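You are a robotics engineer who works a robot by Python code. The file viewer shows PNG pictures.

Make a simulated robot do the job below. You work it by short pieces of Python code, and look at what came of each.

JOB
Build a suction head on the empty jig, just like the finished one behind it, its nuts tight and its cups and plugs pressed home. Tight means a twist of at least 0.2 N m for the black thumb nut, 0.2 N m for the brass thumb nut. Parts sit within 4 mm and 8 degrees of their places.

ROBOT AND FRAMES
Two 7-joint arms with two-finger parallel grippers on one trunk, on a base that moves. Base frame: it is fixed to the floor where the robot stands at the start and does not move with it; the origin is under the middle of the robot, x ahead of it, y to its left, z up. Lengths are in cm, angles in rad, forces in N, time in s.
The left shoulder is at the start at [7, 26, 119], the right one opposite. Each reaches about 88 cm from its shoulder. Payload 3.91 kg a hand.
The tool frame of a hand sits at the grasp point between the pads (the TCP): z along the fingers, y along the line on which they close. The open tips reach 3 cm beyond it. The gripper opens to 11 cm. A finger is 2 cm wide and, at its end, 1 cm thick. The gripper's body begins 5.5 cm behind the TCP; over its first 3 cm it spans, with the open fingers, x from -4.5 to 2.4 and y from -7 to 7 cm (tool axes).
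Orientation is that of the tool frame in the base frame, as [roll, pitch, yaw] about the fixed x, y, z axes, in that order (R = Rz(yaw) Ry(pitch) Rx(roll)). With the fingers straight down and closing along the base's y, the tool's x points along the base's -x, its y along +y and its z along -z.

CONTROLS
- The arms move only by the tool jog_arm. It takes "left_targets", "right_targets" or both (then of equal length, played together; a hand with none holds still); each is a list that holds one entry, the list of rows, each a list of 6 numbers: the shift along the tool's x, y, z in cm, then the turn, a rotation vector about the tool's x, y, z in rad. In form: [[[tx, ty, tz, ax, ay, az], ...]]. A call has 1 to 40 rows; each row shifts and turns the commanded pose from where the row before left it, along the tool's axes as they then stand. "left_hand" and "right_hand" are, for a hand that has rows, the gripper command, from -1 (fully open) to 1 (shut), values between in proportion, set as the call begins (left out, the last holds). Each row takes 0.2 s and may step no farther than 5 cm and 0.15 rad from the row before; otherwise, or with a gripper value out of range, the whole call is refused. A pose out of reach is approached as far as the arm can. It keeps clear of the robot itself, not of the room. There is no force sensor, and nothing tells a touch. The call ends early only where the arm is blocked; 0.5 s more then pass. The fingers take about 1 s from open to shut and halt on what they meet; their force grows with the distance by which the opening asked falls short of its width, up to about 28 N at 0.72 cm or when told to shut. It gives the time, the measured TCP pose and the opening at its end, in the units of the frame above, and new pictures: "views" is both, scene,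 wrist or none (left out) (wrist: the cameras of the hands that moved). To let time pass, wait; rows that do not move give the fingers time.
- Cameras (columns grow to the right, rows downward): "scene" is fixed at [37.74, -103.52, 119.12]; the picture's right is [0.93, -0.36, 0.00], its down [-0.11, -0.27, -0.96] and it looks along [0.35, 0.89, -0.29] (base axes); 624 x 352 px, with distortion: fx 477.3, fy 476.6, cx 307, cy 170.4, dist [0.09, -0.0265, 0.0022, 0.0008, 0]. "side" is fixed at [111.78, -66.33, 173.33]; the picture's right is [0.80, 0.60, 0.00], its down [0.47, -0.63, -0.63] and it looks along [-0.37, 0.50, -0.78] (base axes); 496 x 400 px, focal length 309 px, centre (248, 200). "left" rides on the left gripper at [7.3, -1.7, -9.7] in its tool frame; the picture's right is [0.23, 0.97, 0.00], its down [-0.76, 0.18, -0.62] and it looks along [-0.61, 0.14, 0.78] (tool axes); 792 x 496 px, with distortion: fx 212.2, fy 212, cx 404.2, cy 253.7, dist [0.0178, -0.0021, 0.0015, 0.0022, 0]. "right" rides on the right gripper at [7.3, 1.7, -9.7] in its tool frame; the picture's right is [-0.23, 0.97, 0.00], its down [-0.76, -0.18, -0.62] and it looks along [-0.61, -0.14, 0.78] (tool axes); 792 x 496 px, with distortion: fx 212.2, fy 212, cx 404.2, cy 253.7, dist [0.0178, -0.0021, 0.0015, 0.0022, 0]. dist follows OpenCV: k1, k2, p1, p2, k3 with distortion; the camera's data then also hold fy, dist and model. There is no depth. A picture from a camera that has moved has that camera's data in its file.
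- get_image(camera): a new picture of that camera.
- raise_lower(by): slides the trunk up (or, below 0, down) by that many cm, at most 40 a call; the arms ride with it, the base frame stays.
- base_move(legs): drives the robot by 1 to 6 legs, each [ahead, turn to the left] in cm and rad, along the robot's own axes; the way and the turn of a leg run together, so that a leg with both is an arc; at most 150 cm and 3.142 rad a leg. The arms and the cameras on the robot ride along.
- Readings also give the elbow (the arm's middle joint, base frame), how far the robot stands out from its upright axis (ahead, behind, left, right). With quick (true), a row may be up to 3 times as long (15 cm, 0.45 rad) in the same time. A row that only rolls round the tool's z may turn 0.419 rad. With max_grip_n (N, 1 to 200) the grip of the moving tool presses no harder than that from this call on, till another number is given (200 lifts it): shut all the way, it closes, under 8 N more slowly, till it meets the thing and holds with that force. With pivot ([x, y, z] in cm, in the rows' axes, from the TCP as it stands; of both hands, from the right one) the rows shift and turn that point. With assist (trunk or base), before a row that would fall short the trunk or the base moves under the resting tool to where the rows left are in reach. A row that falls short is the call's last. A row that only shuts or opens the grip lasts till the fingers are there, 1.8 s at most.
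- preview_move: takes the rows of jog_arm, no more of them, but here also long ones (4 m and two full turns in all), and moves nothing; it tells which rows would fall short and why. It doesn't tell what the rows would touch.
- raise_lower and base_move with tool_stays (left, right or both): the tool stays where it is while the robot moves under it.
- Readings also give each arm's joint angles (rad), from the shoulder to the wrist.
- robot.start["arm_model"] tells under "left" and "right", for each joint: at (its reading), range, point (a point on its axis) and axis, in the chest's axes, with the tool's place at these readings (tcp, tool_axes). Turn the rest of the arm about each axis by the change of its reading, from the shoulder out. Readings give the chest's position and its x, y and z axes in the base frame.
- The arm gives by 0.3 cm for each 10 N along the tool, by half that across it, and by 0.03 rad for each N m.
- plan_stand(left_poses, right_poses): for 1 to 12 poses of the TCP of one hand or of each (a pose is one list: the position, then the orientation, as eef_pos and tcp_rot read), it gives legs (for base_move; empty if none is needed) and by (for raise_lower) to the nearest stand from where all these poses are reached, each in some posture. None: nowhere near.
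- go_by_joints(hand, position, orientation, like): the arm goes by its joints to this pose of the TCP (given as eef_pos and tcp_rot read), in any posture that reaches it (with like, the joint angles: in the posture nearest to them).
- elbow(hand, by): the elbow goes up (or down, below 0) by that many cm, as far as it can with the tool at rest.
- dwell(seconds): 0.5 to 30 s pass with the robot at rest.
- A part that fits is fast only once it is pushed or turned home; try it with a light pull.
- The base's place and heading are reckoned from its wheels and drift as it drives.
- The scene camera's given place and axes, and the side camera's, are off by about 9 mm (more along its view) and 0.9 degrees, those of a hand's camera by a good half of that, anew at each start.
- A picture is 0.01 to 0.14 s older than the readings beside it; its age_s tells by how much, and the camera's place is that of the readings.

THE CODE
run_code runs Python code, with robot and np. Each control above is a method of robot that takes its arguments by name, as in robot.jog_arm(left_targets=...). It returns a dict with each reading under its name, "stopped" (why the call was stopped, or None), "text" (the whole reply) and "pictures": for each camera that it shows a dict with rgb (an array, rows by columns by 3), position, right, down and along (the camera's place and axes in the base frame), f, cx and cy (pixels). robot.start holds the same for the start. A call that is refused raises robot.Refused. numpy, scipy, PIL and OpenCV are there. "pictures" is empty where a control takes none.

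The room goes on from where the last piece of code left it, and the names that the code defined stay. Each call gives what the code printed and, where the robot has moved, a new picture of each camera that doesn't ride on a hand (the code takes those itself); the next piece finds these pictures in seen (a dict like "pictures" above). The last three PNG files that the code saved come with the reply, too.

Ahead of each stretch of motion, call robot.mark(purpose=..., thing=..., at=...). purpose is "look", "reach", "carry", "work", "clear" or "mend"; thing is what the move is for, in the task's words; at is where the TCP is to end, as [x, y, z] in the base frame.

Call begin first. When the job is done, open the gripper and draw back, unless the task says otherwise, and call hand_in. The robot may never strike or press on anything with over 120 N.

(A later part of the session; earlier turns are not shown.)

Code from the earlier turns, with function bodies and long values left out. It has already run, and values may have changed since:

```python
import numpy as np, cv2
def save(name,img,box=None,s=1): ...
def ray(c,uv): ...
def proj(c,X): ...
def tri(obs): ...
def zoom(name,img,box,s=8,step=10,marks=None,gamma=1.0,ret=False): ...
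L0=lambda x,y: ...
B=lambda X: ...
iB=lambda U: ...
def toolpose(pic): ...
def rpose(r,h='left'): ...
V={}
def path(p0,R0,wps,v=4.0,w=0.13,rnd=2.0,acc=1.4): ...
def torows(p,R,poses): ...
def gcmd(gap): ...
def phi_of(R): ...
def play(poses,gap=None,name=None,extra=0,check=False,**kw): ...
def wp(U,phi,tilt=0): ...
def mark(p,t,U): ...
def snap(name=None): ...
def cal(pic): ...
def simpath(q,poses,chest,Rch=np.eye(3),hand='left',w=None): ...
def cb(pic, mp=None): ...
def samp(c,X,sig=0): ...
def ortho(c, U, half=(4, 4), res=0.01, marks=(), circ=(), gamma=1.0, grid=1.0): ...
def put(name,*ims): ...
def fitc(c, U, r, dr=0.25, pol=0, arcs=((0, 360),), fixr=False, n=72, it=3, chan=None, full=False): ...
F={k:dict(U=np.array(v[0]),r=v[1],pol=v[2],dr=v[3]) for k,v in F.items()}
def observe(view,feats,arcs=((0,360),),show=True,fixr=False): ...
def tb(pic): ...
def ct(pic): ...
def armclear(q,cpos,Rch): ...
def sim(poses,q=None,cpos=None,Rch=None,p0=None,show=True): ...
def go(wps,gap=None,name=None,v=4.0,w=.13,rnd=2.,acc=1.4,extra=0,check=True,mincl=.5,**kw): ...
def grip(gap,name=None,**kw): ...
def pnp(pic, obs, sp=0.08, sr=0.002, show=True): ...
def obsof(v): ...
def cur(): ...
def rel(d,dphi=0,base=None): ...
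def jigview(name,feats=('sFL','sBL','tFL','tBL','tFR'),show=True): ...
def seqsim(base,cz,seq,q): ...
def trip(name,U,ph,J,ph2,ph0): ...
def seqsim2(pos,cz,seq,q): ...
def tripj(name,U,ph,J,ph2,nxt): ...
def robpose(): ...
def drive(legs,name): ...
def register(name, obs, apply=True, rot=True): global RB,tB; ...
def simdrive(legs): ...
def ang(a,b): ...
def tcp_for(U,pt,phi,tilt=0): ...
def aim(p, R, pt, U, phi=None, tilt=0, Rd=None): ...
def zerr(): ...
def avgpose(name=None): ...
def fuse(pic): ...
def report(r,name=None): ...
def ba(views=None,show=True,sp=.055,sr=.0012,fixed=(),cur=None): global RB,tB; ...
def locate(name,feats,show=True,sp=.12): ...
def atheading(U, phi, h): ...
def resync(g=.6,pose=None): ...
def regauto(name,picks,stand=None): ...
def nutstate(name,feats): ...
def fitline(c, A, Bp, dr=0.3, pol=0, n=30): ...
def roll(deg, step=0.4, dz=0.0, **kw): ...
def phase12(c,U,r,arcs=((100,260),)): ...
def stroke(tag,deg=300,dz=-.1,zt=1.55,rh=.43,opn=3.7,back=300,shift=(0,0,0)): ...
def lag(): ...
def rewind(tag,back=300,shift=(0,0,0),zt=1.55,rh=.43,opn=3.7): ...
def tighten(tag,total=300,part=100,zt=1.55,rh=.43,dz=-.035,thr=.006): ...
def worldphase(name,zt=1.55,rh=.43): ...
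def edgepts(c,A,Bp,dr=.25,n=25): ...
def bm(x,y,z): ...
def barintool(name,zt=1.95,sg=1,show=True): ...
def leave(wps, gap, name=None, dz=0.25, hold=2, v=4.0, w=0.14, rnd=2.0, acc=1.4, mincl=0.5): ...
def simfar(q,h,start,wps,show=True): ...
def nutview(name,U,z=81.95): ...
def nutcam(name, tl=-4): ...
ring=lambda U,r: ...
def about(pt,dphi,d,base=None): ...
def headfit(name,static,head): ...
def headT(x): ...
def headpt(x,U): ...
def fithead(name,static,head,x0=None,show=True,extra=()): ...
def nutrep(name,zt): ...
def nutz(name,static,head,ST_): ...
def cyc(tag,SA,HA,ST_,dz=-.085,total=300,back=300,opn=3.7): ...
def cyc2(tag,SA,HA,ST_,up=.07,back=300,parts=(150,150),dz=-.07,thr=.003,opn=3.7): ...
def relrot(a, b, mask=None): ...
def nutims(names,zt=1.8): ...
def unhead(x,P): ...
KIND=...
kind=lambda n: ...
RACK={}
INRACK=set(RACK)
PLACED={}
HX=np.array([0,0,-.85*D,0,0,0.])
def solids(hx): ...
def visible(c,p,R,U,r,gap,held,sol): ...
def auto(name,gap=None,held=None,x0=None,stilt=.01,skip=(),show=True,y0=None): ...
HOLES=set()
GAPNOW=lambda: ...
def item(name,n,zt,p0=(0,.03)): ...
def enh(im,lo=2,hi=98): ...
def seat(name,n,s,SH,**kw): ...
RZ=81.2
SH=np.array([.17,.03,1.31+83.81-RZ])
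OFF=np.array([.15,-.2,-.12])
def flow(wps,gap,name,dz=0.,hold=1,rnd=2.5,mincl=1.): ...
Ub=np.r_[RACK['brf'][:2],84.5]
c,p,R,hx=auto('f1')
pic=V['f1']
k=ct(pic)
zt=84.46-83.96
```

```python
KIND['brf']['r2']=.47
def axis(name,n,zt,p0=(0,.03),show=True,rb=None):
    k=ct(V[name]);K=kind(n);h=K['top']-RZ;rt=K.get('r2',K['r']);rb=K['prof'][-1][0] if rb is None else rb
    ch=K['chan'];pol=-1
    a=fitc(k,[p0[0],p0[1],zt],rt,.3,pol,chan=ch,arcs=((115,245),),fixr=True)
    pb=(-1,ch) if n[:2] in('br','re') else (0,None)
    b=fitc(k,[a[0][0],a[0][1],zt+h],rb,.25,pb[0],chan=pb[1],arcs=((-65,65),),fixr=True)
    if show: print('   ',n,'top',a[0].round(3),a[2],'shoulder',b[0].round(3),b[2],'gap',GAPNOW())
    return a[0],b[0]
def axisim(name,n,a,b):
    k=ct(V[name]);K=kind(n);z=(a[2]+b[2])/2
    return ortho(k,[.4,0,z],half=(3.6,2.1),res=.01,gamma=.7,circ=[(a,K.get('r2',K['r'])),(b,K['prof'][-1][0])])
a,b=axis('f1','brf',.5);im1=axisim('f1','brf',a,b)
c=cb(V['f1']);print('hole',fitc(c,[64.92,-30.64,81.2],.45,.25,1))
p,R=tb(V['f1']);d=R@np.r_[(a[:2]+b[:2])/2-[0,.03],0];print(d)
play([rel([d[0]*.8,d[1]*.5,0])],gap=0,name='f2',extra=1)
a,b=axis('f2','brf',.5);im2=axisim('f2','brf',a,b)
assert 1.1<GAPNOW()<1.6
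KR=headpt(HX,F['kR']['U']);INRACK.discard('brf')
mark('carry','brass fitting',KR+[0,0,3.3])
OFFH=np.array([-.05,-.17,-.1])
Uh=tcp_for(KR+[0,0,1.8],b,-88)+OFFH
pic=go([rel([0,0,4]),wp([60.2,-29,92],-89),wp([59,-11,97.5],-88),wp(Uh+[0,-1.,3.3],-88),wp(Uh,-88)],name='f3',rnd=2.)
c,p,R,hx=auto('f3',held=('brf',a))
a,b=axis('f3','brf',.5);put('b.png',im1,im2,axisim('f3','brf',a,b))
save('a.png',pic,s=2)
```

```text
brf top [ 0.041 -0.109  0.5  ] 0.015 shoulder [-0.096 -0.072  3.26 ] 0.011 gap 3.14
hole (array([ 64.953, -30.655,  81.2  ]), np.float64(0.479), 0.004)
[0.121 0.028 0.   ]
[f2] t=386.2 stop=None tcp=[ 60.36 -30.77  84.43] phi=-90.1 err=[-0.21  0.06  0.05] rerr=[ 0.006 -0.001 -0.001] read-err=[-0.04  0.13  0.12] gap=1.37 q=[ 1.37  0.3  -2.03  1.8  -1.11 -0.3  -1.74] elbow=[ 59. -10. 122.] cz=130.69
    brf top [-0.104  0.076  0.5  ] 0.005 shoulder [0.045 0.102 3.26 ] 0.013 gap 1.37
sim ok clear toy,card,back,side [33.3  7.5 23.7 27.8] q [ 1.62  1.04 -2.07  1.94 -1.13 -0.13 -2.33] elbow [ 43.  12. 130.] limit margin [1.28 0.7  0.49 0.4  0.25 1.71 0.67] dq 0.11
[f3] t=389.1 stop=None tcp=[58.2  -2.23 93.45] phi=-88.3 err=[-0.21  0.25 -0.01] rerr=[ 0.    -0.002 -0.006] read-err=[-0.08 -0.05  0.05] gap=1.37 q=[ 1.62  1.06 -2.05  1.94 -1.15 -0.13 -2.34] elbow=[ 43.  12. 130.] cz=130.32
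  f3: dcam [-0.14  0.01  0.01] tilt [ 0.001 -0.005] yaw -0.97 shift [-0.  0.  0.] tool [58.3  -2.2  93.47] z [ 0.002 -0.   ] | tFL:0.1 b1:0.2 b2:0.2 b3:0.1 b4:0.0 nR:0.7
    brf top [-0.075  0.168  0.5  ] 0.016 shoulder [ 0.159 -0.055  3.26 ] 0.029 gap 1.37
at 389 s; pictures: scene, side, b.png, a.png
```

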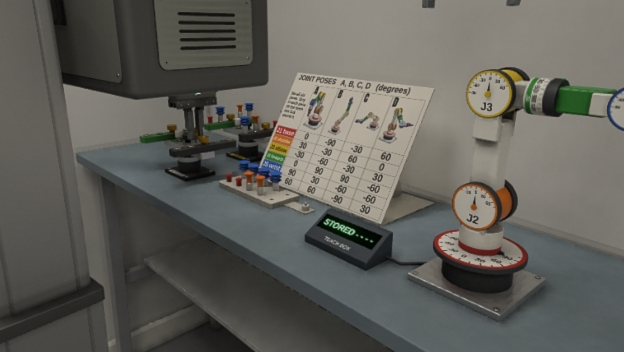

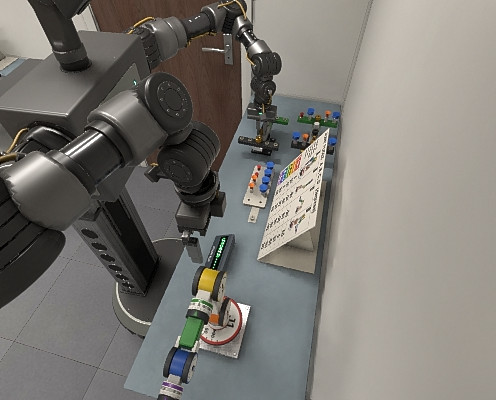

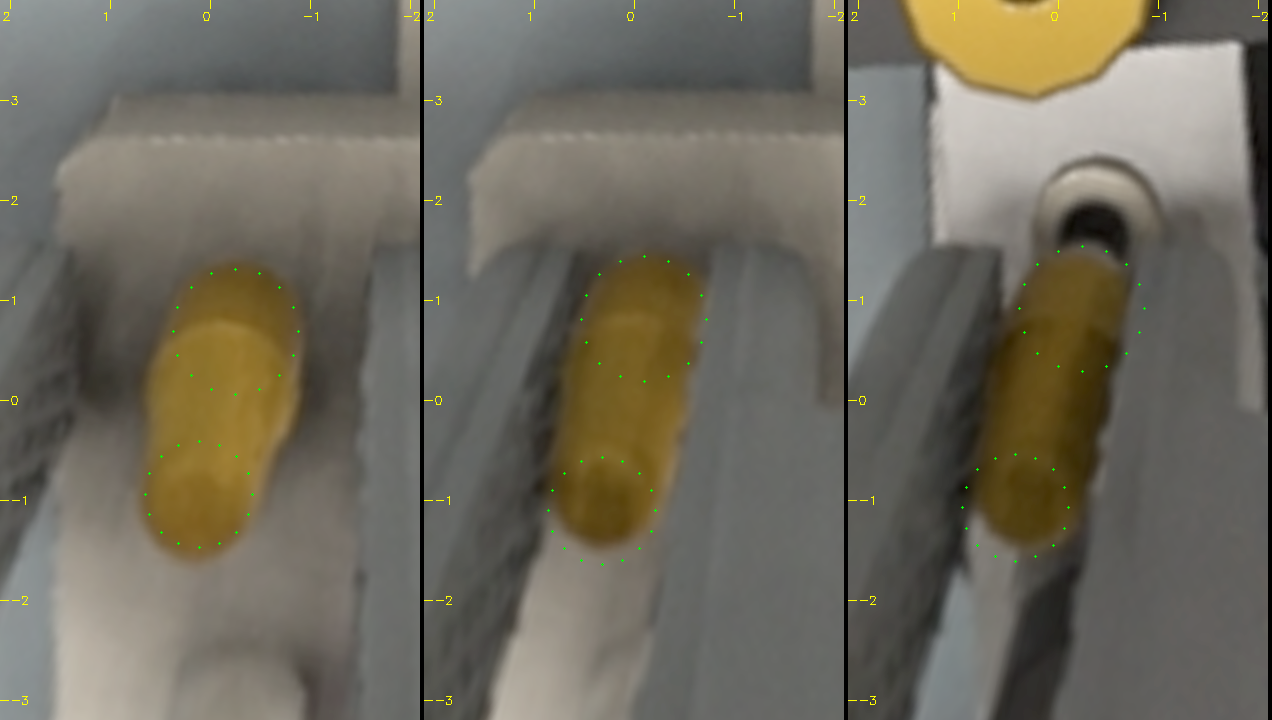

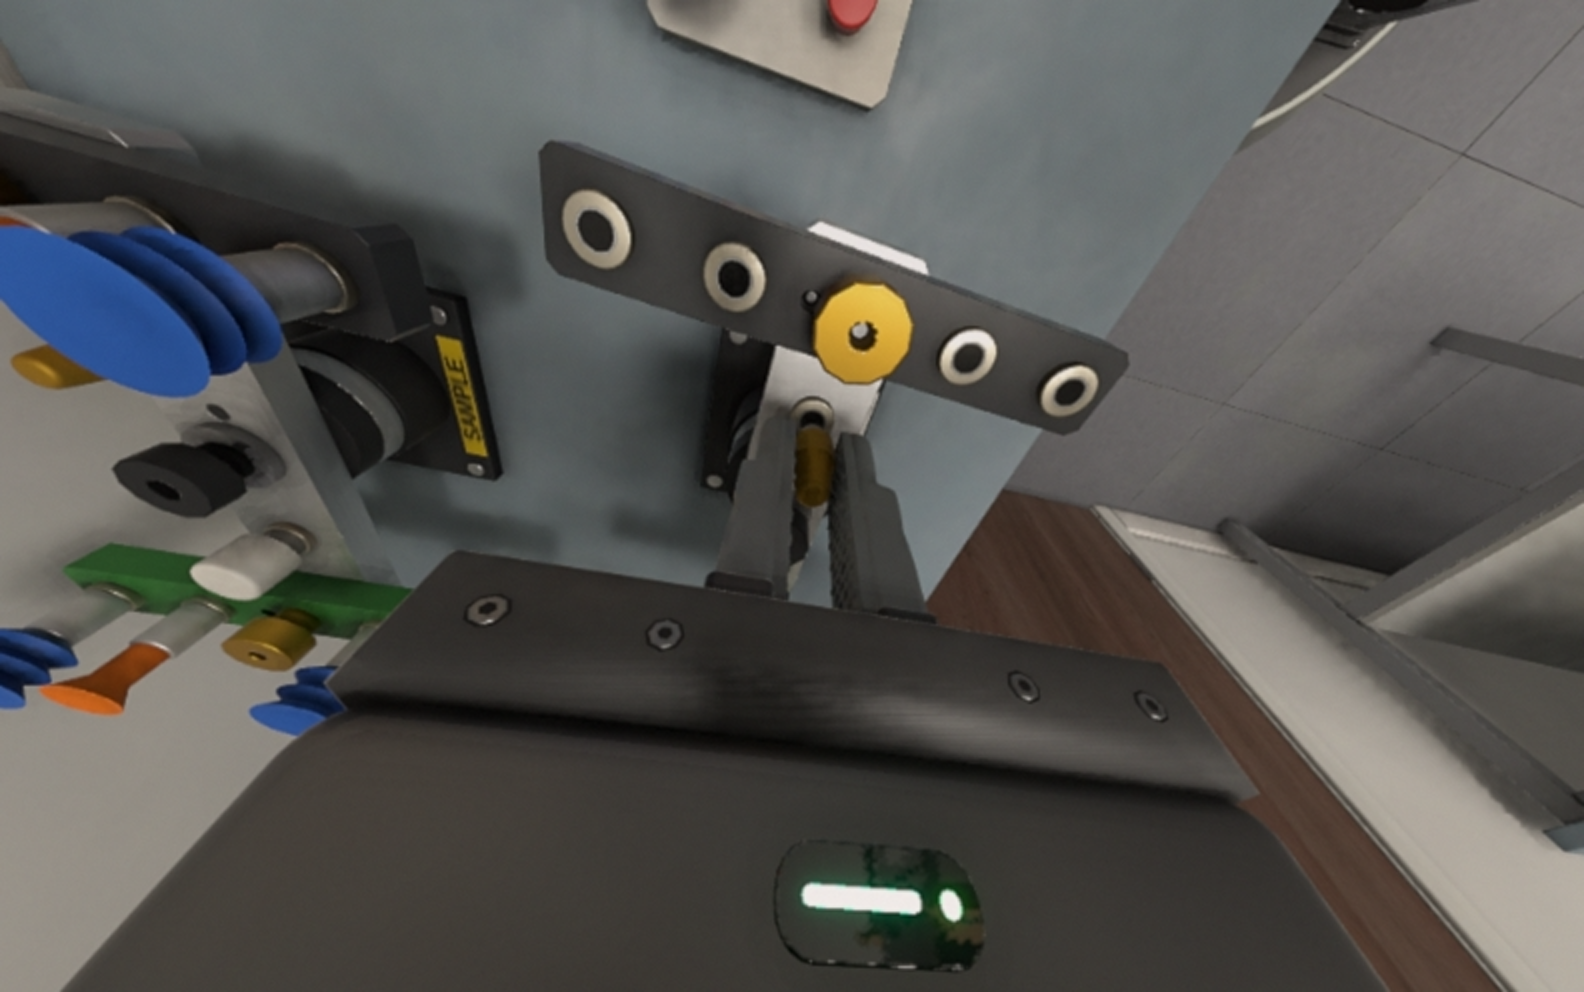

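```python
SH=np.array([.04,.03,3.26])
U=headpt(hx,F['kR']['U']);o=fitc(c,U,.44,.2,1,arcs=((190,350),),fixr=True);print(U,o)
T=.5*(U+o[0]);e=p+R@(SH+[0,0,.95])-T;print(e,zerr())
dz=e[2]+.5
pic=play([rel([-e[0]*.85,-e[1]*.8,-dz*f]) for f in (.25,.6,.88,1.)],name='f4')
c,p,R,hx,d=seat('f4','brf','kR',SH)
```

```text
[58.332 -2.357 88.512] (array([58.293, -2.38 , 88.512]), 0.44, 0.005)
[-0.031  0.124  0.746] 0.014001179500326089
[f4] t=390.1 stop=None tcp=[58.32 -2.31 92.31] phi=-88.3 err=[-0.12  0.27  0.1 ] rerr=[ 0.001 -0.001 -0.005] read-err=[-0.11  0.04  0.04] gap=1.37 q=[ 1.59  1.05 -2.06  1.92 -1.12 -0.15 -2.35] elbow=[ 43.  12. 129.] cz=130.31
  f4: dcam [-0.07 -0.05  0.02] tilt [-0.    -0.004] yaw -0.96 shift [-0.  0.  0.] tool [58.34 -2.29 92.28] z [0.002 0.   ] | tFL:0.1 b1:0.1 b2:0.2 b3:0.0 b4:0.1 nR:0.7
   shoulder over socket [-0.02  0.02  0.51] zerr 0.12 cmd z 92.21 pnp-cmd [-0.11  0.28  0.07]
at 390 s; pictures: scene, side
```

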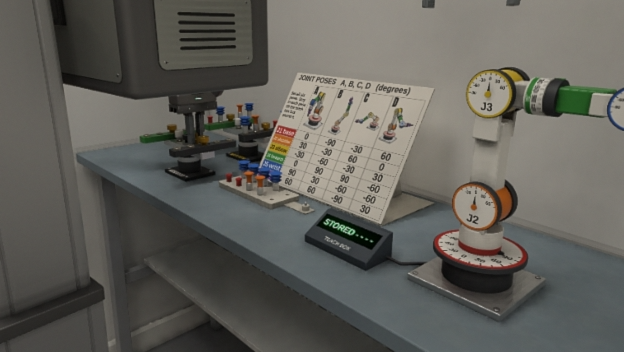

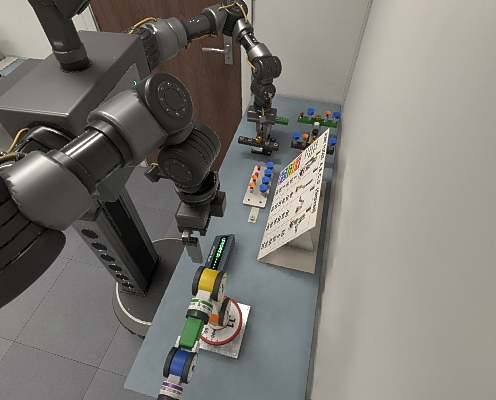

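```python
mark('work','brass fitting',cur()[0]+[0,0,-.5])
pic=play([rel([0,0,-z]) for z in (.3,.62,.87)],name='f5')
c,p,R,hx,d=seat('f5','brf','kR',SH)
if d[2]<.1:
    pic=play([rel([0,0,.3]),rel([0,0,.52])],name='f6')
    c,p,R,hx,d=seat('f6','brf','kR',SH)
put('b.png',*[axisim(n,'brf',np.array([.04,.03,.5]),SH) for n in ['f4','f5','f6'] if n in V])
```

```text
[f5] t=390.9 stop=None tcp=[58.45 -2.28 91.58] phi=-88.2 err=[0.01 0.3  0.24] rerr=[ 0.004 -0.001 -0.004] read-err=[-0.2  -0.13  0.13] gap=1.37 q=[ 1.61  1.03 -2.1   1.92 -1.09 -0.15 -2.35] elbow=[ 43.  12. 129.] cz=130.17
  f5: dcam [-0.01  0.01  0.  ] tilt [ 0.001 -0.004] yaw -0.89 shift [ 0.02 -0.01  0.  ] tool [58.36 -2.33 91.65] z [0.002 0.003] | tFL:0.2 tFR:0.2 b1:0.2 b2:0.2 b3:0.1 b4:0.0 nR:0.8
   shoulder over socket [-0.02  0.01 -0.12] zerr 0.3 cmd z 91.34 pnp-cmd [-0.08  0.24  0.3 ]
[f6] t=391.6 stop=None tcp=[58.33 -2.45 91.68] phi=-88.3 err=[-0.12  0.13 -0.19] rerr=[-0.001  0.002 -0.005] read-err=[-0.07  0.08  0.07] gap=1.37 q=[ 1.61  1.04 -2.1   1.93 -1.09 -0.15 -2.35] elbow=[ 43.  12. 129.] cz=130.03
  f6: dcam [-0.11  0.09  0.06] tilt [-0.004 -0.002] yaw -0.93 shift [ 0.02 -0.02  0.  ] tool [58.37 -2.27 91.72] z [-0.001 -0.001] | tFL:0.1 tFR:0.2 b1:0.1 b2:0.2 b3:0.0 b4:0.0 nR:0.9
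   shoulder over socket [-0.03  0.04 -0.08] zerr -0.15 cmd z 91.86 pnp-cmd [-0.07  0.3  -0.15]
at 392 s; pictures: scene, side, b.png
```

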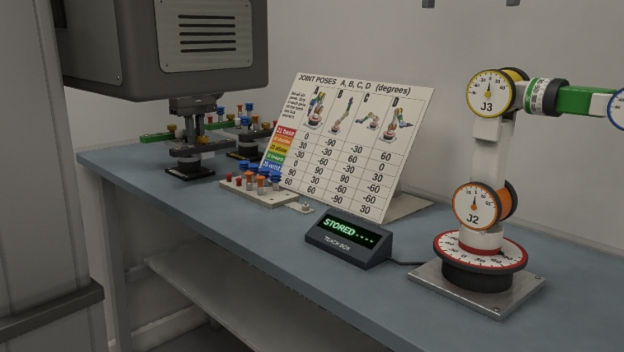

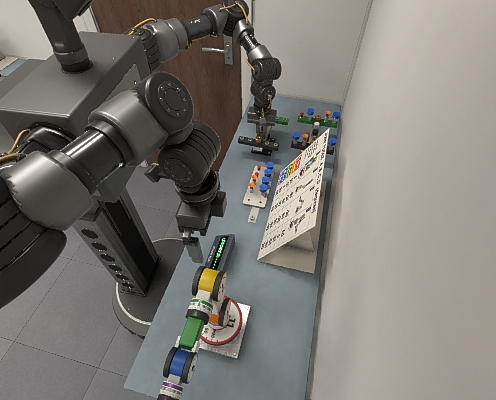

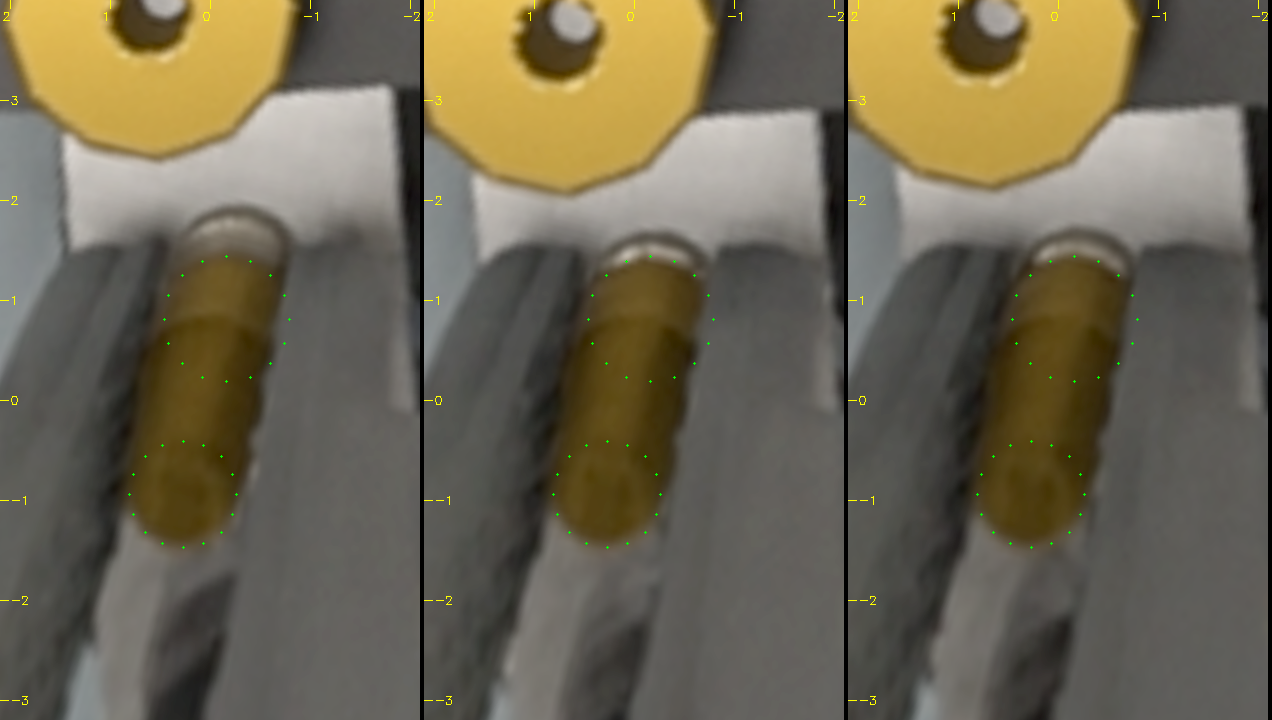

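```python
PLACED['kR']=('brf',91.26)
k=ct(V['f1'])
zoom('a.png',V['f1'],(320,195,500,325),s=7,gamma=.7)
for px in [(764,414),(735,418),(720,452),(708,455),(690,500),(668,565),(742,590),(757,480)]:
    r_=ray(k,L0(*px));print(px,(k['position']+r_*(1.0-k['position'][0])/r_[0]).round(2))
for px in [(868,440),(887,446),(905,490),(922,495),(942,560),(965,620)]:
    r_=ray(k,L0(*px));print(px,(k['position']+r_*(1.0-k['position'][0])/r_[0]).round(2))
```

```text
(764, 414) [ 1.   -1.79  2.98]
(735, 418) [ 1.   -2.62  2.29]
(720, 452) [ 1.   -2.73  0.22]
(708, 455) [ 1.   -3.   -0.04]
(690, 500) [ 1.   -3.03 -2.01]
(668, 565) [ 1.   -2.99 -4.02]
(742, 590) [ 1.   -1.55 -4.33]
(757, 480) [ 1.   -1.64 -0.73]
(868, 440) [1.   1.7  2.77]
(887, 446) [1.   2.34 2.64]
(905, 490) [1.   2.53 0.22]
(922, 495) [1.   3.02 0.14]
(942, 560) [ 1.    2.95 -2.47]
(965, 620) [ 1.    3.01 -4.17]
at 392 s; pictures: a.png
```

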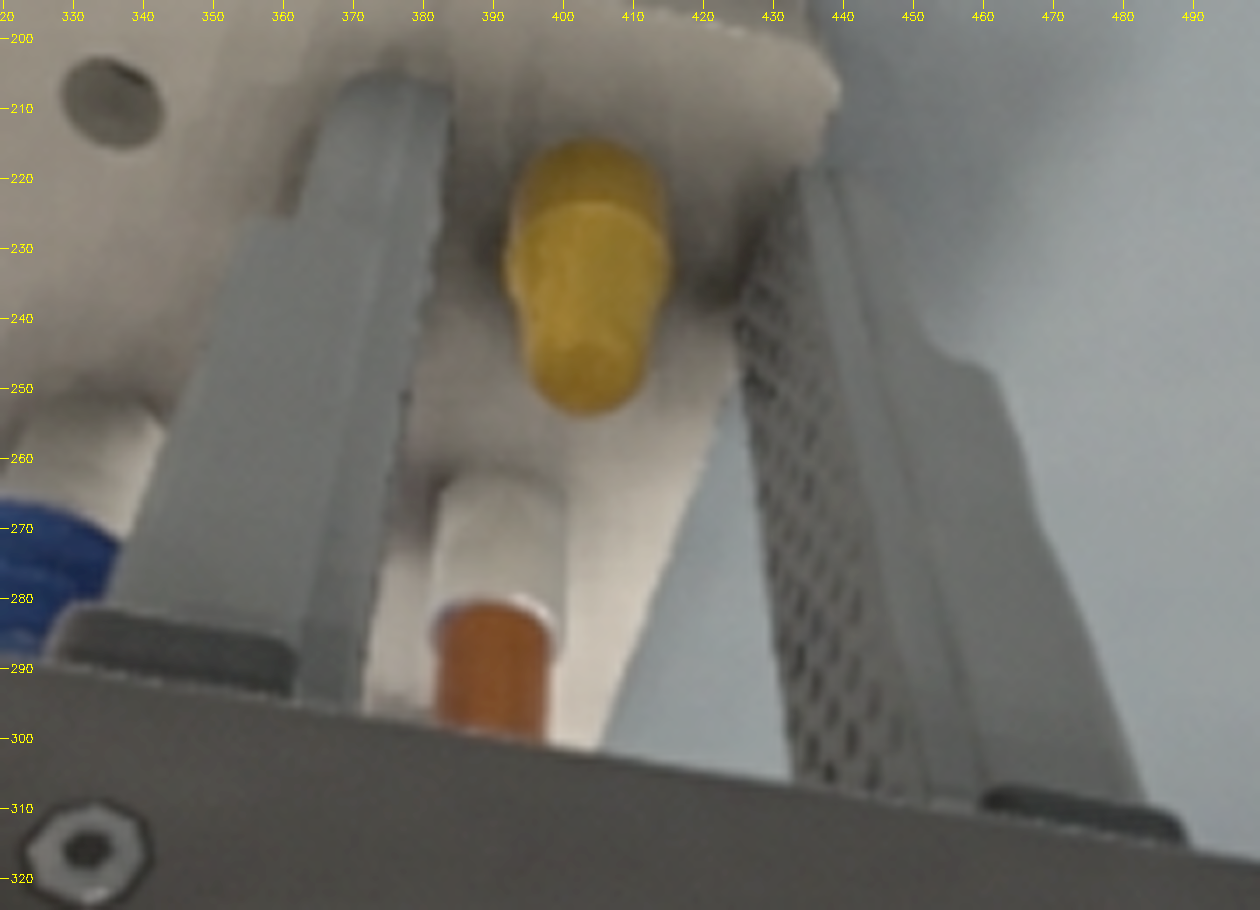

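```python
def addhole(n):
    INRACK.discard(n);F['h_'+n]=dict(U=np.r_[RACK[n][:2],RZ],r=.48,pol=1,dr=.2);HOLES.add('h_'+n)
addhole('wh');addhole('brf')
_auto=auto
def auto(name,*a,**kw):
    try: return _auto(name,*a,**kw)
    except ValueError:
        print('  no landmarks');p,R=tb(V[name]);return cb(V[name]),p,R,HX.copy()
GZ={'red':1.45,'or':.7,'bl':.7};GAP={'red':2.6,'or':3.3,'bl':4.1}
kn=lambda n:n.rstrip('0123456789')
WORD={'red':'red plug','or':'orange cup','bl':'blue cup'}
OFF=np.array([.2,-.17,-.1]);OFFH=np.array([0,-.2,-.08])
def topfit(name,n,U,c=None,arcs=((0,360),)):
    K=kind(n);return fitc(c,U,K['r'],.3,-1,chan=K['chan'],arcs=arcs)
def reach(n,phi,tag,rise,via,gap=None):
    Ug=RACK[n]+[0,0,GZ[kn(n)]];Uh=RACK[n]+[0,0,3.8]
    ph0=np.degrees(np.arctan2(cur()[1][1,0],cur()[1][0,0]))
    mark('reach',WORD[kn(n)],Ug)
    wps=[rel([0,0,rise])]+[wp(U,ph0+(phi-ph0)*f) for U,f in via]+[wp(Uh+OFF+[0,0,3],phi),wp(Uh+OFF,phi)]
    flow(wps,GAP[kn(n)] if gap is None else gap,tag+'1')
    c,p,R,hx=auto(tag+'1');o=topfit(tag+'1',n,RACK[n],c);print('   ',n,o[0].round(3),o[1:],'model',RACK[n].round(2))
    return c,p,R,o
def take(n,phi,tag,p,R,o):
    global OFF
    OFF=.5*OFF+.5*(cur()[0]-p)
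    T=np.r_[o[0][:2],RACK[n][2]];e=p+R@[0,.03,0]-T;e[2]=p[2]-T[2]-GZ[kn(n)];assert np.abs(e[:2]).max()<.6
    go([rel(-e*[.85,.85,1])],name=tag+'2',v=2.,acc=1.)
    c,p,R,hx=auto(tag+'2');zt=p[2]-RACK[n][2];k=ct(V[tag+'2']);K=kind(n)
    t=fitc(k,[0,.03,zt],K['r'],.3,-1,chan=K['chan']);print('    open: top in tool',t[0].round(3),t[1:])
    assert abs(t[0][1]-.03)<.3 and abs(t[0][0])<.35
    dy=t[0][1]-.03;d=R@[0,dy*.7 if abs(dy)>.06 else 0,0]
    play([rel([d[0],d[1],0])],gap=0,name=tag+'3',extra=1)
    c,p2,R,hx=auto(tag+'3');zt=.5*(zt+p2[2]-RACK[n][2])
    return axis(tag+'3',n,zt,p0=(t[0][0],.03))
mark('clear','brass fitting',cur()[0]+[0,0,4.5])
c,p,R,o=reach('red2',-45,'r',4.8,[([59.3,-11,96.3],.5)])
save('a.png',V['r1'],s=2)
```

```text
sim ok clear toy,card,back,side [48.3  7.1 21.6 27.6] q [ 1.44  0.63 -2.02  1.91 -1.1  -0.28 -1.2 ] elbow [ 54.   1. 124.] limit margin [1.25 1.03 0.47 0.43 0.26 1.73 0.67] dq 0.08
[r1] t=394.9 stop=None tcp=[ 60.45 -18.14  86.71] phi=-45.1 err=[-0.07  0.08 -0.08] rerr=[ 0.002  0.005 -0.001] read-err=[-0.09  0.04 -0.1 ] gap=2.57 q=[ 1.41  0.64 -2.    1.9  -1.11 -0.29 -1.22] elbow=[ 54.   2. 124.] cz=130.49
  r1: dcam [-0.    0.04  0.04] tilt [0.001 0.001] yaw -0.82 shift [0.01 0.   0.  ] tool [ 60.37 -18.06  86.65] z [-0.003  0.002] | sBR:0.7 tFR:0.2 bl1:0.5 bl2:1.1 bl3:1.0 or1:0.0 or2:0.4 red2:0.1 h_brf:0.3 b4:0.0 g4:0.0
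    red2 [ 60.322 -18.059  83.09 ] (np.float64(0.776), 0.011) model [ 60.32 -18.05  83.09]
at 395 s; pictures: scene, side, a.png
```

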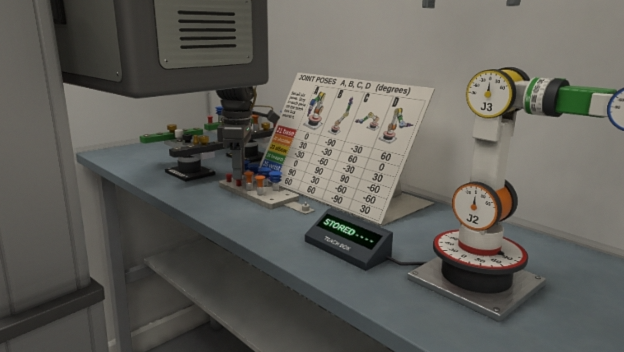

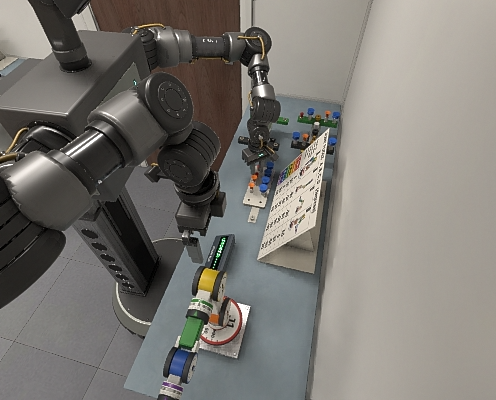

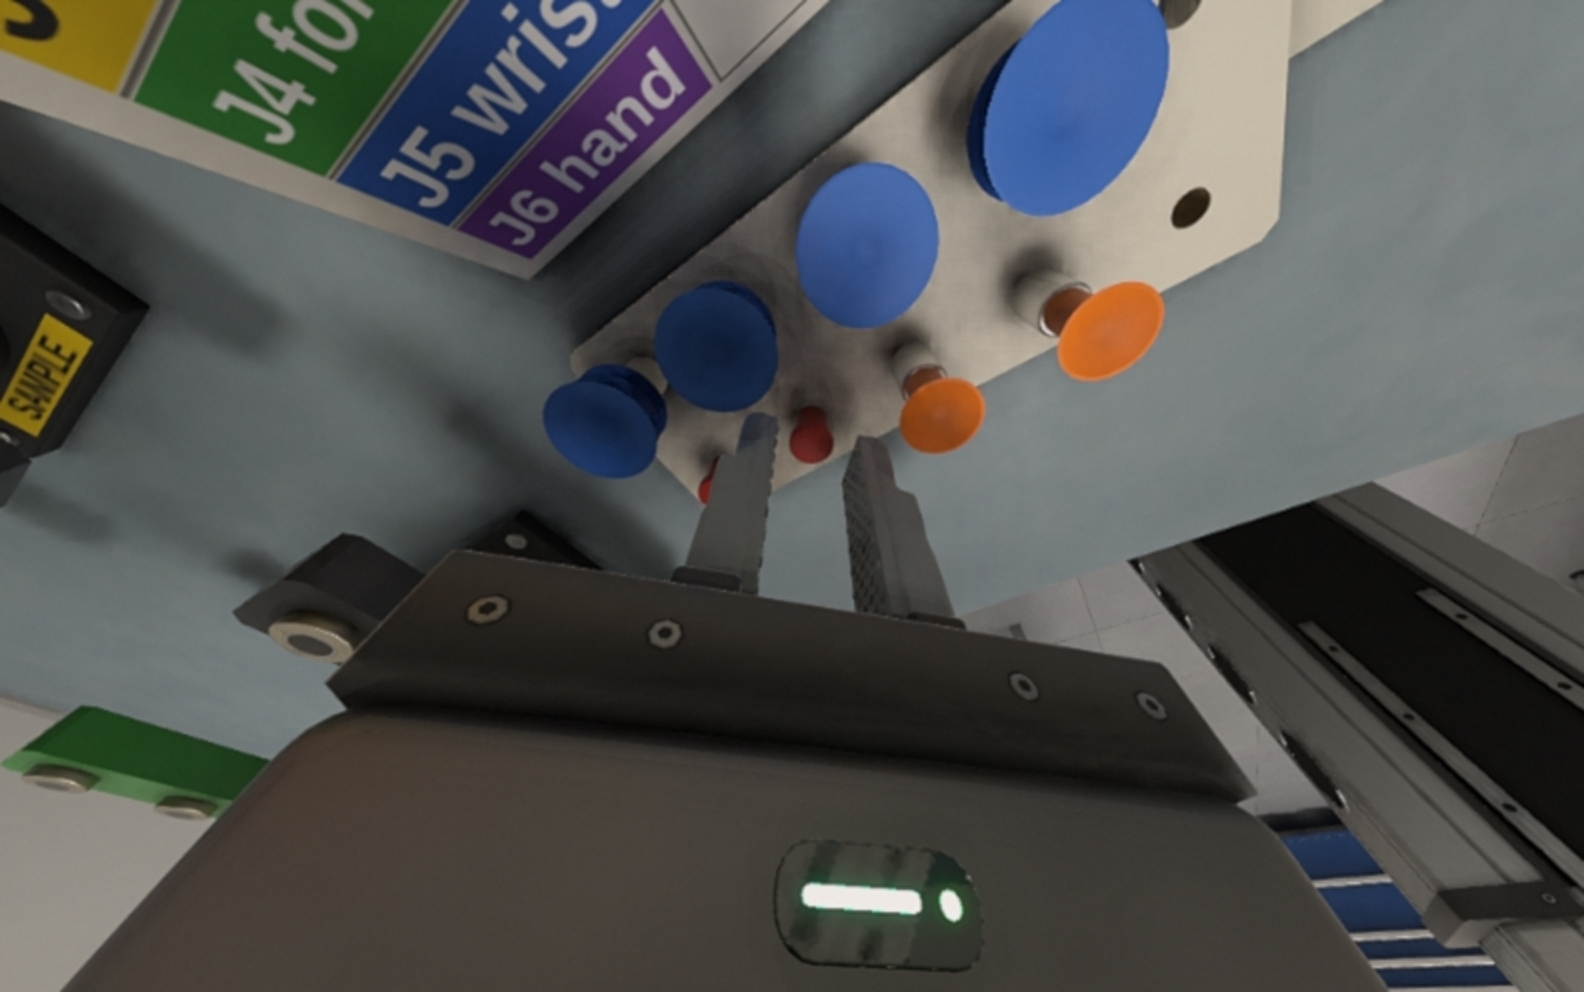

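```python
a,b=take('red2',-45,'r',p,R,o)
put('b.png',axisim('r2','red2',a,b),axisim('r3','red2',a,b))
```

```text
sim ok clear toy,card,back,side [48.3  6.1 21.6 38. ] q [ 1.37  0.63 -2.01  1.85 -1.07 -0.31 -1.26] elbow [ 54.   1. 123.] limit margin [1.57 1.03 0.56 0.63 0.37 1.7  1.74] dq 0.03
[r2] t=395.8 stop=None tcp=[ 60.28 -18.09  84.6 ] phi=-45.2 err=[-0.22  0.11 -0.08] rerr=[-0.001  0.003 -0.004] read-err=[-0.01  0.07 -0.01] gap=2.57 q=[ 1.36  0.63 -2.    1.85 -1.07 -0.31 -1.26] elbow=[ 53.   1. 123.] cz=130.49
  r2: dcam [-0.07 -0.06 -0.05] tilt [0. 0.] yaw -0.79 shift [ 0. -0. -0.] tool [ 60.38 -18.01  84.6 ] z [-0.003  0.001] | bl1:0.8 bl2:0.4 bl3:1.3 or1:0.3 or2:0.5 red2:0.1 h_brf:0.4 b4:0.0
    open: top in tool [-0.006  0.075  1.514] (np.float64(0.782), 0.017)
[r3] t=396.6 stop=None tcp=[ 60.42 -18.06  84.75] phi=-45.1 err=[-0.08  0.14  0.07] rerr=[ 0.001  0.005 -0.003] read-err=[-0.09  0.   -0.16] gap=1.44 q=[ 1.36  0.63 -2.    1.86 -1.08 -0.31 -1.26] elbow=[ 53.   1. 123.] cz=130.49
  r3: dcam [-0.05  0.02 -0.04] tilt [-0.002 -0.   ] yaw -0.62 shift [0. 0. 0.] tool [ 60.41 -18.    84.72] z [-0.004  0.002] | bl1:1.9 bl2:0.6 bl3:0.5 or1:0.1 or2:0.4 h_brf:0.4 b4:0.0
    red2 top [-0.035  0.031  1.57 ] 0.013 shoulder [-0.034  0.029  3.46 ] 0.018 gap 1.44
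at 397 s; pictures: scene, side, b.png
```

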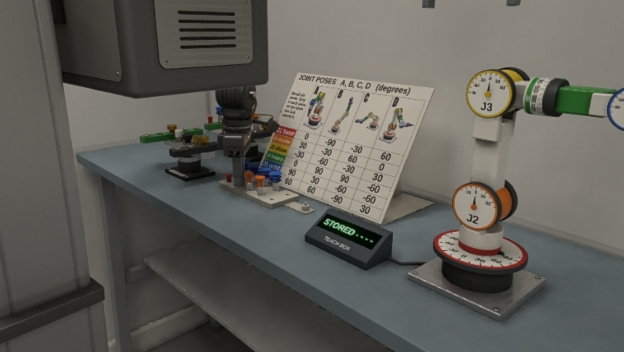

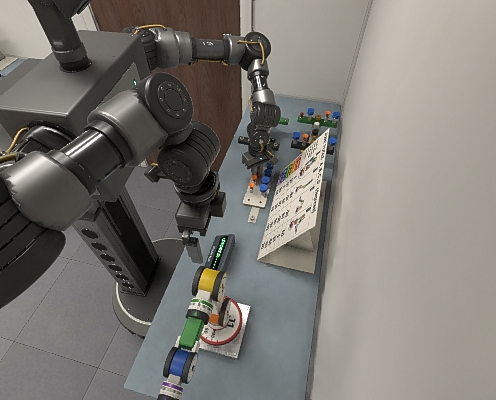

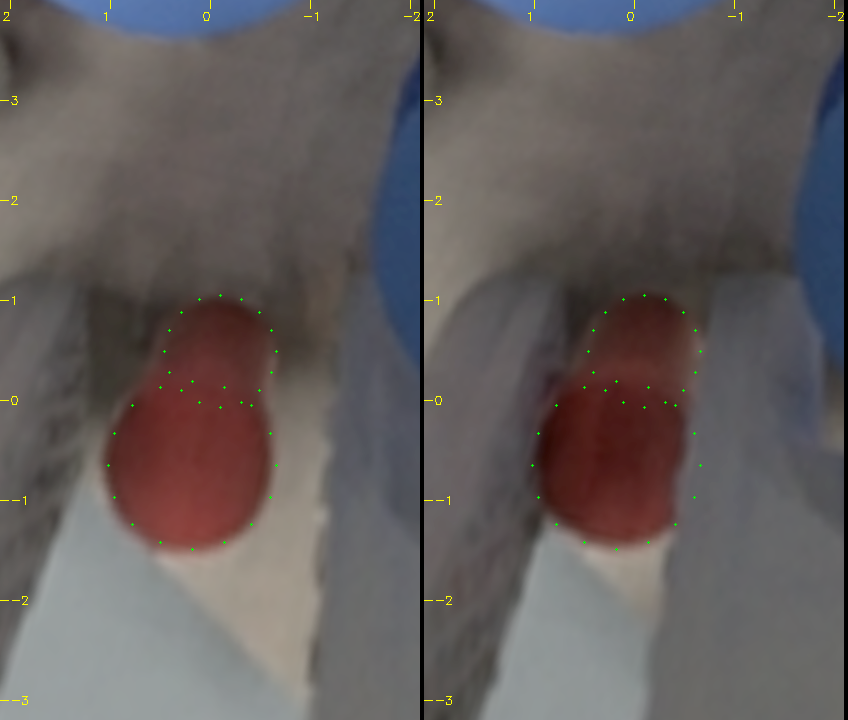

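```python
def carry(n,s,tag,a,b,via,phi=-2,lift=4.5):
    global HX
    addhole(n);T=headpt(HX,F[s]['U']);mark('carry',WORD[kn(n)],T+[0,0,b[2]])
    Uh=tcp_for(T+[0,0,1.8],b,phi)+OFFH;ph0=np.degrees(np.arctan2(cur()[1][1,0],cur()[1][0,0]))
    wps=[rel([0,0,lift])]+[wp(U,ph0+(phi-ph0)*f) for U,f in via]+[wp(Uh+[0,-.8,2.2],phi),wp(Uh,phi)]
    go(wps,name=tag+'4',rnd=2.,w=.14,mincl=1.)
    return look(n,s,tag+'4',a,b)
def look(n,s,name,a,b):
    global HX,OFFH
    c,p,R,hx=auto(name,held=(n,a));HX=np.array([0,0,hx[2],0,0,0]);OFFH=.5*OFFH+.5*(cur()[0]-p)
    a2,b2=axis(name,n,a[2],p0=a[:2])
    U=headpt(hx,F[s]['U']);ph=np.degrees(np.arctan2(R[1,0],R[0,0]))
    o=fitc(c,U,.44,.15,1,arcs=((ph-75,ph+75),),fixr=True);o2=fitc(c,U,.85,.12,0,arcs=((ph-100,ph+100),),fixr=True)
    print('    socket model',U.round(3),'hole',(o[0]-U)[:2].round(3),o[2],'rim',(o2[0]-U)[:2].round(3),o2[2],'zerr',round(zerr(),2))
    return c,p,R,hx,U,a2,b2
c,p,R,hx,U,a2,b2=carry('red2','g1','r',a,b,[([59.8,-17.3,92],.1),([55.5,-9,97.8],.6),([52.3,6,97.8],.97)])
save('a.png',V['r4'],s=2);put('b.png',axisim('r4','red2',a2,b2))
print('err',p+R@(b+[0,0,.95])-U)
```

```text
sim ok clear toy,card,back,side [48.4  6.6 21.6 23.3] q [ 1.66  1.4  -2.01  1.82 -1.23 -0.07 -1.28] elbow [ 30.  16. 130.] limit margin [1.26 1.03 0.56 0.31 0.16 1.71 1.72] dq 0.11
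[r4] t=399.6 stop=None tcp=[51.82 11.35 95.33] phi=-2.2 err=[0.03 0.24 0.03] rerr=[ 0.002 -0.001 -0.003] read-err=[-0.3  -0.03 -0.02] gap=1.44 q=[ 1.61  1.4  -1.95  1.82 -1.24 -0.08 -1.3 ] elbow=[ 30.  16. 130.] cz=130.69
  r4: dcam [-0.02 -0.01 -0.11] tilt [-0.006 -0.008] yaw -0.55 shift [ 0.05  0.01 -0.  ] tool [51.74 11.37 95.39] z [0.002 0.003] | sFL:0.1 sBL:0.2 b1:0.3 b2:0.1 b3:0.2 g2:0.2 nB:0.2 nR:2.6 nL:1.8
    red2 top [-0.03   0.062  1.57 ] 0.009 shoulder [-0.022  0.006  3.46 ] 0.017 gap 1.44
    socket model [51.7   11.302 90.034] hole [-0.011 -0.005] 0.005 rim [-0.039  0.079] 0.018 zerr 0.02
err [0.015 0.054 0.951]
at 400 s; pictures: scene, side, a.png, b.png
```

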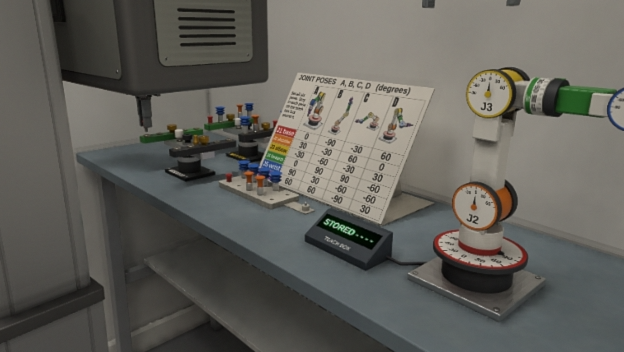

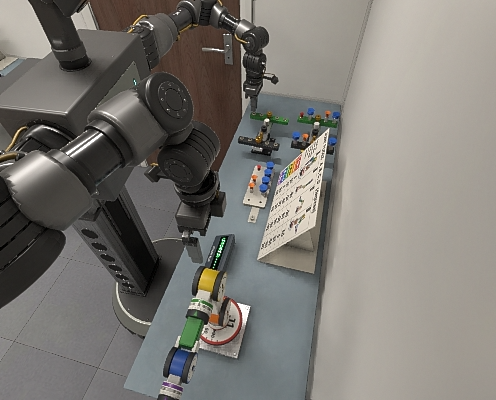

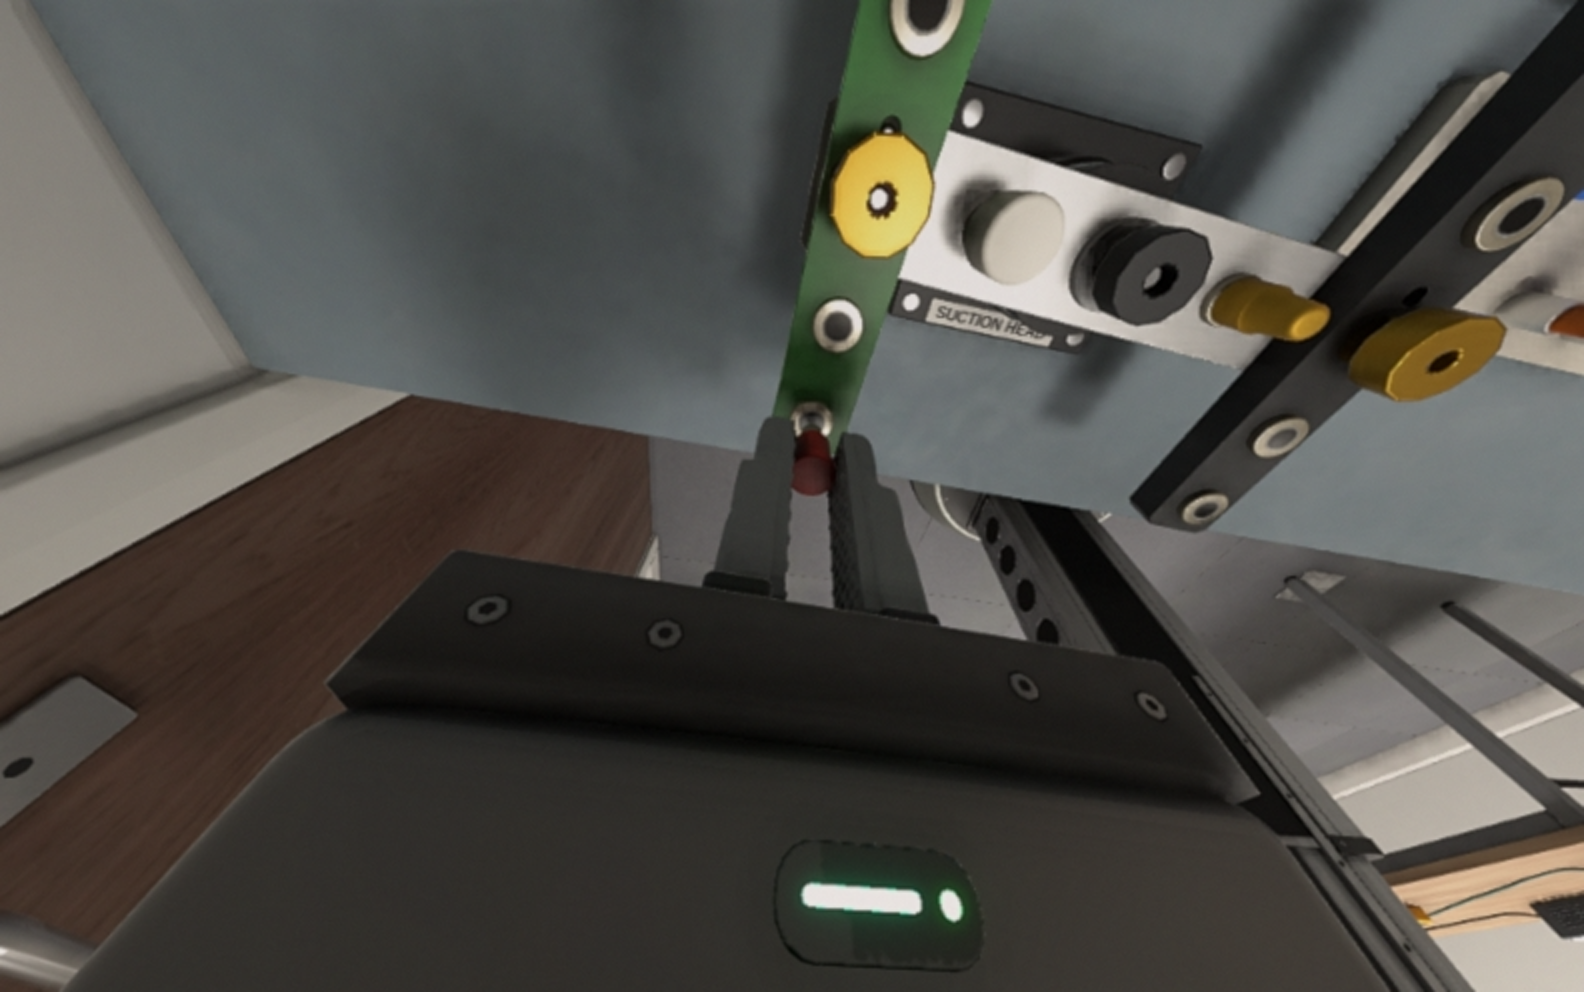

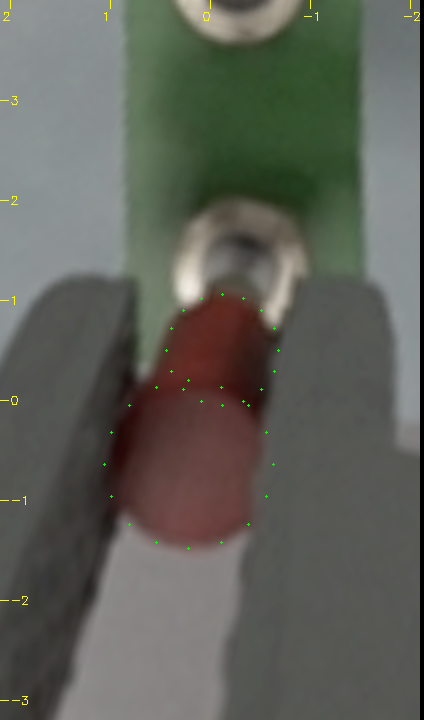

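```python
def headcam(c,hx):
    Rh,t=headT(hx);d=dict(c);d['position']=unhead(hx,c['position'])
    for k_ in ['right','down','along']: d[k_]=c[k_]@Rh
    return d
NUTS=['nB','nR','nL'];HCs={}
sv=(set(INRACK),dict(PLACED),set(HOLES))
for v_,g,hd in [('w3',2,('wh',(.17,.03,1.3))),('f3',1.4,('brf',(.04,.03,.5))),('r4',1.44,('red2',a)),('u5b',3.7,None),('m11',2.5,None),('t7',2.4,None),('t5b',3.7,None)]:
    c_,p_,R_,h_=auto(v_,g,held=hd,skip=NUTS+['h_wh','h_brf','h_red2'],stilt=.003 if v_ in('w3','f3','r4','u5b','t5b') else .01);HCs[v_]=headcam(c_,h_)
for n,vs_ in [('nB',['w3','r4','u5b','m11','t5b']),('nR',['f3','r4','t7']),('nL',['r4','u5_299x'])]:
    ob=[(HCs[v_],proj(HCs[v_],fitc(HCs[v_],F[n]['U'],1.27,.2,0,arcs=((0,360),))[0])) for v_ in vs_ if v_ in HCs]
    ob2=[(HCs[v_],proj(HCs[v_],fitc(HCs[v_],F[n]['U'],F[n]['r'],.2,1)[0])) for v_ in vs_ if v_ in HCs]
    if len(ob)>1: print(n,'rim',tri(ob),'\n   hole',tri(ob2))
    else: print(n,fitc(HCs['r4'],F[n]['U'],1.27,.2,0),fitc(HCs['r4'],F[n]['U'],.32,.2,1))
```

```text
w3: dcam [-0.13 -0.   -0.02] tilt [0. 0.] yaw -0.99 shift [-0.01 -0.   -0.01] tool [58.79  6.98 94.93] z [-0.002  0.006] | sBL:0.1 sBR:0.4 tFL:0.4 b1:0.0 g3:0.1 g4:0.2
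  f3: dcam [-0.16  0.01  0.01] tilt [-0.    -0.001] yaw -0.93 shift [-0.01  0.    0.  ] tool [58.32 -2.2  93.47] z [ 0.002 -0.   ] | tFL:0.1 b1:0.1 b2:0.2 b3:0.1 b4:0.1
  r4: dcam [ 0.01 -0.06 -0.06] tilt [-0.001 -0.004] yaw -0.66 shift [ 0.05  0.04 -0.  ] tool [51.75 11.35 95.33] z [0.001 0.003] | sFL:0.1 sBL:0.3 b1:0.2 b2:0.1 b3:0.1 g2:0.0
  u5b: dcam [-0.09  0.01  0.1 ] tilt [-0. -0.] yaw -0.46 shift [-0.03  0.02  0.  ] tool [58.86 11.11 93.59] z [0.004 0.004] | sFL:0.1 tFL:0.1 tFR:0.1 g1:0.1 g2:0.0
  m11: dcam [-0.15 -0.04  0.05] tilt [-0.008  0.001] yaw -0.9 shift [-0.04  0.   -0.  ] tool [58.86 11.18 93.78] z [ 0.003 -0.001] | sBL:0.1 tFL:0.1 g1:0.1 g3:0.0 g4:0.1
  t7: dcam [-0.08  0.06 -0.02] tilt [-0.002  0.003] yaw -0.63 shift [0.02 0.   0.  ] tool [58.27 -6.52 93.56] z [0.002 0.003] | tFR:0.6 bl1:0.3 red1:0.3 b1:0.1 b2:0.1 b4:0.0
  t5b: dcam [0.03 0.01 0.05] tilt [-0.003  0.004] yaw -0.52 shift [ 0.01  0.01 -0.  ] tool [58.33 -6.53 93.58] z [-0.002  0.002] | sFL:0.3 bl1:0.3 bl2:0.2 bl3:0.5 bl4:1.0 or1:0.2 or2:0.1 red1:0.3 b1:0.4 b2:0.0 b3:0.2 b4:0.2 g1:0.2 g2:0.1 g3:0.1
nB rim (array([58.575,  2.213, 90.663]), [array([-0.4, -0.4]), array([-0.3, -0.7]), array([ 0.3, -1.3]), array([0.8, 0.2]), array([0.2, 0.4])]) 
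   hole (array([58.573,  2.218, 90.641]), [array([-0.2,  0.2]), array([ 0. , -0.8]), array([-0.4, -0.7]), array([0.8, 0.2]), array([ 0., -0.])])
nR rim (array([58.307, -6.558, 91.771]), [array([ 0.2, -0.3]), array([-0.6,  0.3]), array([-0.4,  0.3])]) 
   hole (array([58.311, -6.582, 91.774]), [array([-0. ,  0.2]), array([-0.4,  0.4]), array([-0.4, -0.1])])
nL (array([58.752, 10.925, 91.67 ]), np.float64(1.234), 0.018) (array([58.738, 10.953, 91.67 ]), np.float64(0.379), 0.01)
at 400 s; pictures: none, as the robot has not moved
```

```python
F['nB']=dict(U=np.array([58.574,2.215,90.65]),r=.44,pol=1,dr=.2)
F['nR']=dict(U=np.array([58.31,-6.565,91.77]),r=1.27,pol=-1,dr=.2,chan=(1,.3,-.8))
F['nL']=dict(U=np.array([58.80,11.02,91.77]),r=1.27,pol=-1,dr=.2,chan=(1,.3,-.8))
c,p,R,hx,U,a2,b2=look('red2','g1','r4',a,b)
def enter(n,s,tag,p,R,U,SH,depth=.5):
    e=p+R@(SH+[0,0,.95])-U;print('    err',e.round(3));assert np.abs(e[:2]).max()<.35
    dz=e[2]+depth;base=(p-cur()[0])[2]
    play([rel([-e[0]*.85,-e[1]*.85,-dz*f]) for f in (.25,.6,.88,1.)],name=tag+'5')
    c,p,R,hx,d=seat(tag+'5',n,s,SH);load=(p-cur()[0])[2]-base;print('    load',round(load,2))
    return c,p,R,hx,d,load
SH=np.array([-.03,.03,3.46])
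c,p,R,hx,d,load=enter('red2','g1','r',p,R,U,SH)
```

```text
r4: dcam [-0.01 -0.03 -0.08] tilt [-0.002 -0.008] yaw -0.56 shift [ 0.05  0.02 -0.  ] tool [51.74 11.36 95.36] z [0.002 0.003] | sFL:0.1 sBL:0.2 b1:0.3 b2:0.1 b3:0.1 g2:0.4 nB:0.4 nR:0.5 nL:0.8
    red2 top [-0.03   0.062  1.57 ] 0.009 shoulder [-0.022  0.006  3.46 ] 0.017 gap 1.44
    socket model [51.707 11.291 90.065] hole [0.009 0.004] 0.005 rim [-0.021  0.087] 0.019 zerr 0.02
    err [0.011 0.055 0.889]
[r5] t=400.8 stop=None tcp=[51.66 11.21 94.05] phi=-2.2 err=[-0.11  0.14  0.14] rerr=[ 0.004 -0.    -0.003] read-err=[-0.09  0.05 -0.01] gap=1.44 q=[ 1.57  1.4  -1.96  1.8  -1.2  -0.09 -1.3 ] elbow=[ 31.  16. 129.] cz=130.66
  r5: dcam [-0.12 -0.04 -0.13] tilt [-0.018 -0.018] yaw -0.63 shift [ 0.06  0.   -0.  ] tool [51.7  11.38 94.12] z [0.001 0.005] | sFL:0.2 sBL:0.2 b1:0.1 b2:0.4 g2:0.6 nB:0.2 nL:0.5
   shoulder over socket [ 0.03 -0.02  0.77] zerr 0.14 cmd z 93.91 pnp-cmd [-0.07  0.31  0.21]
    load 0.15
at 401 s; pictures: scene, side
```

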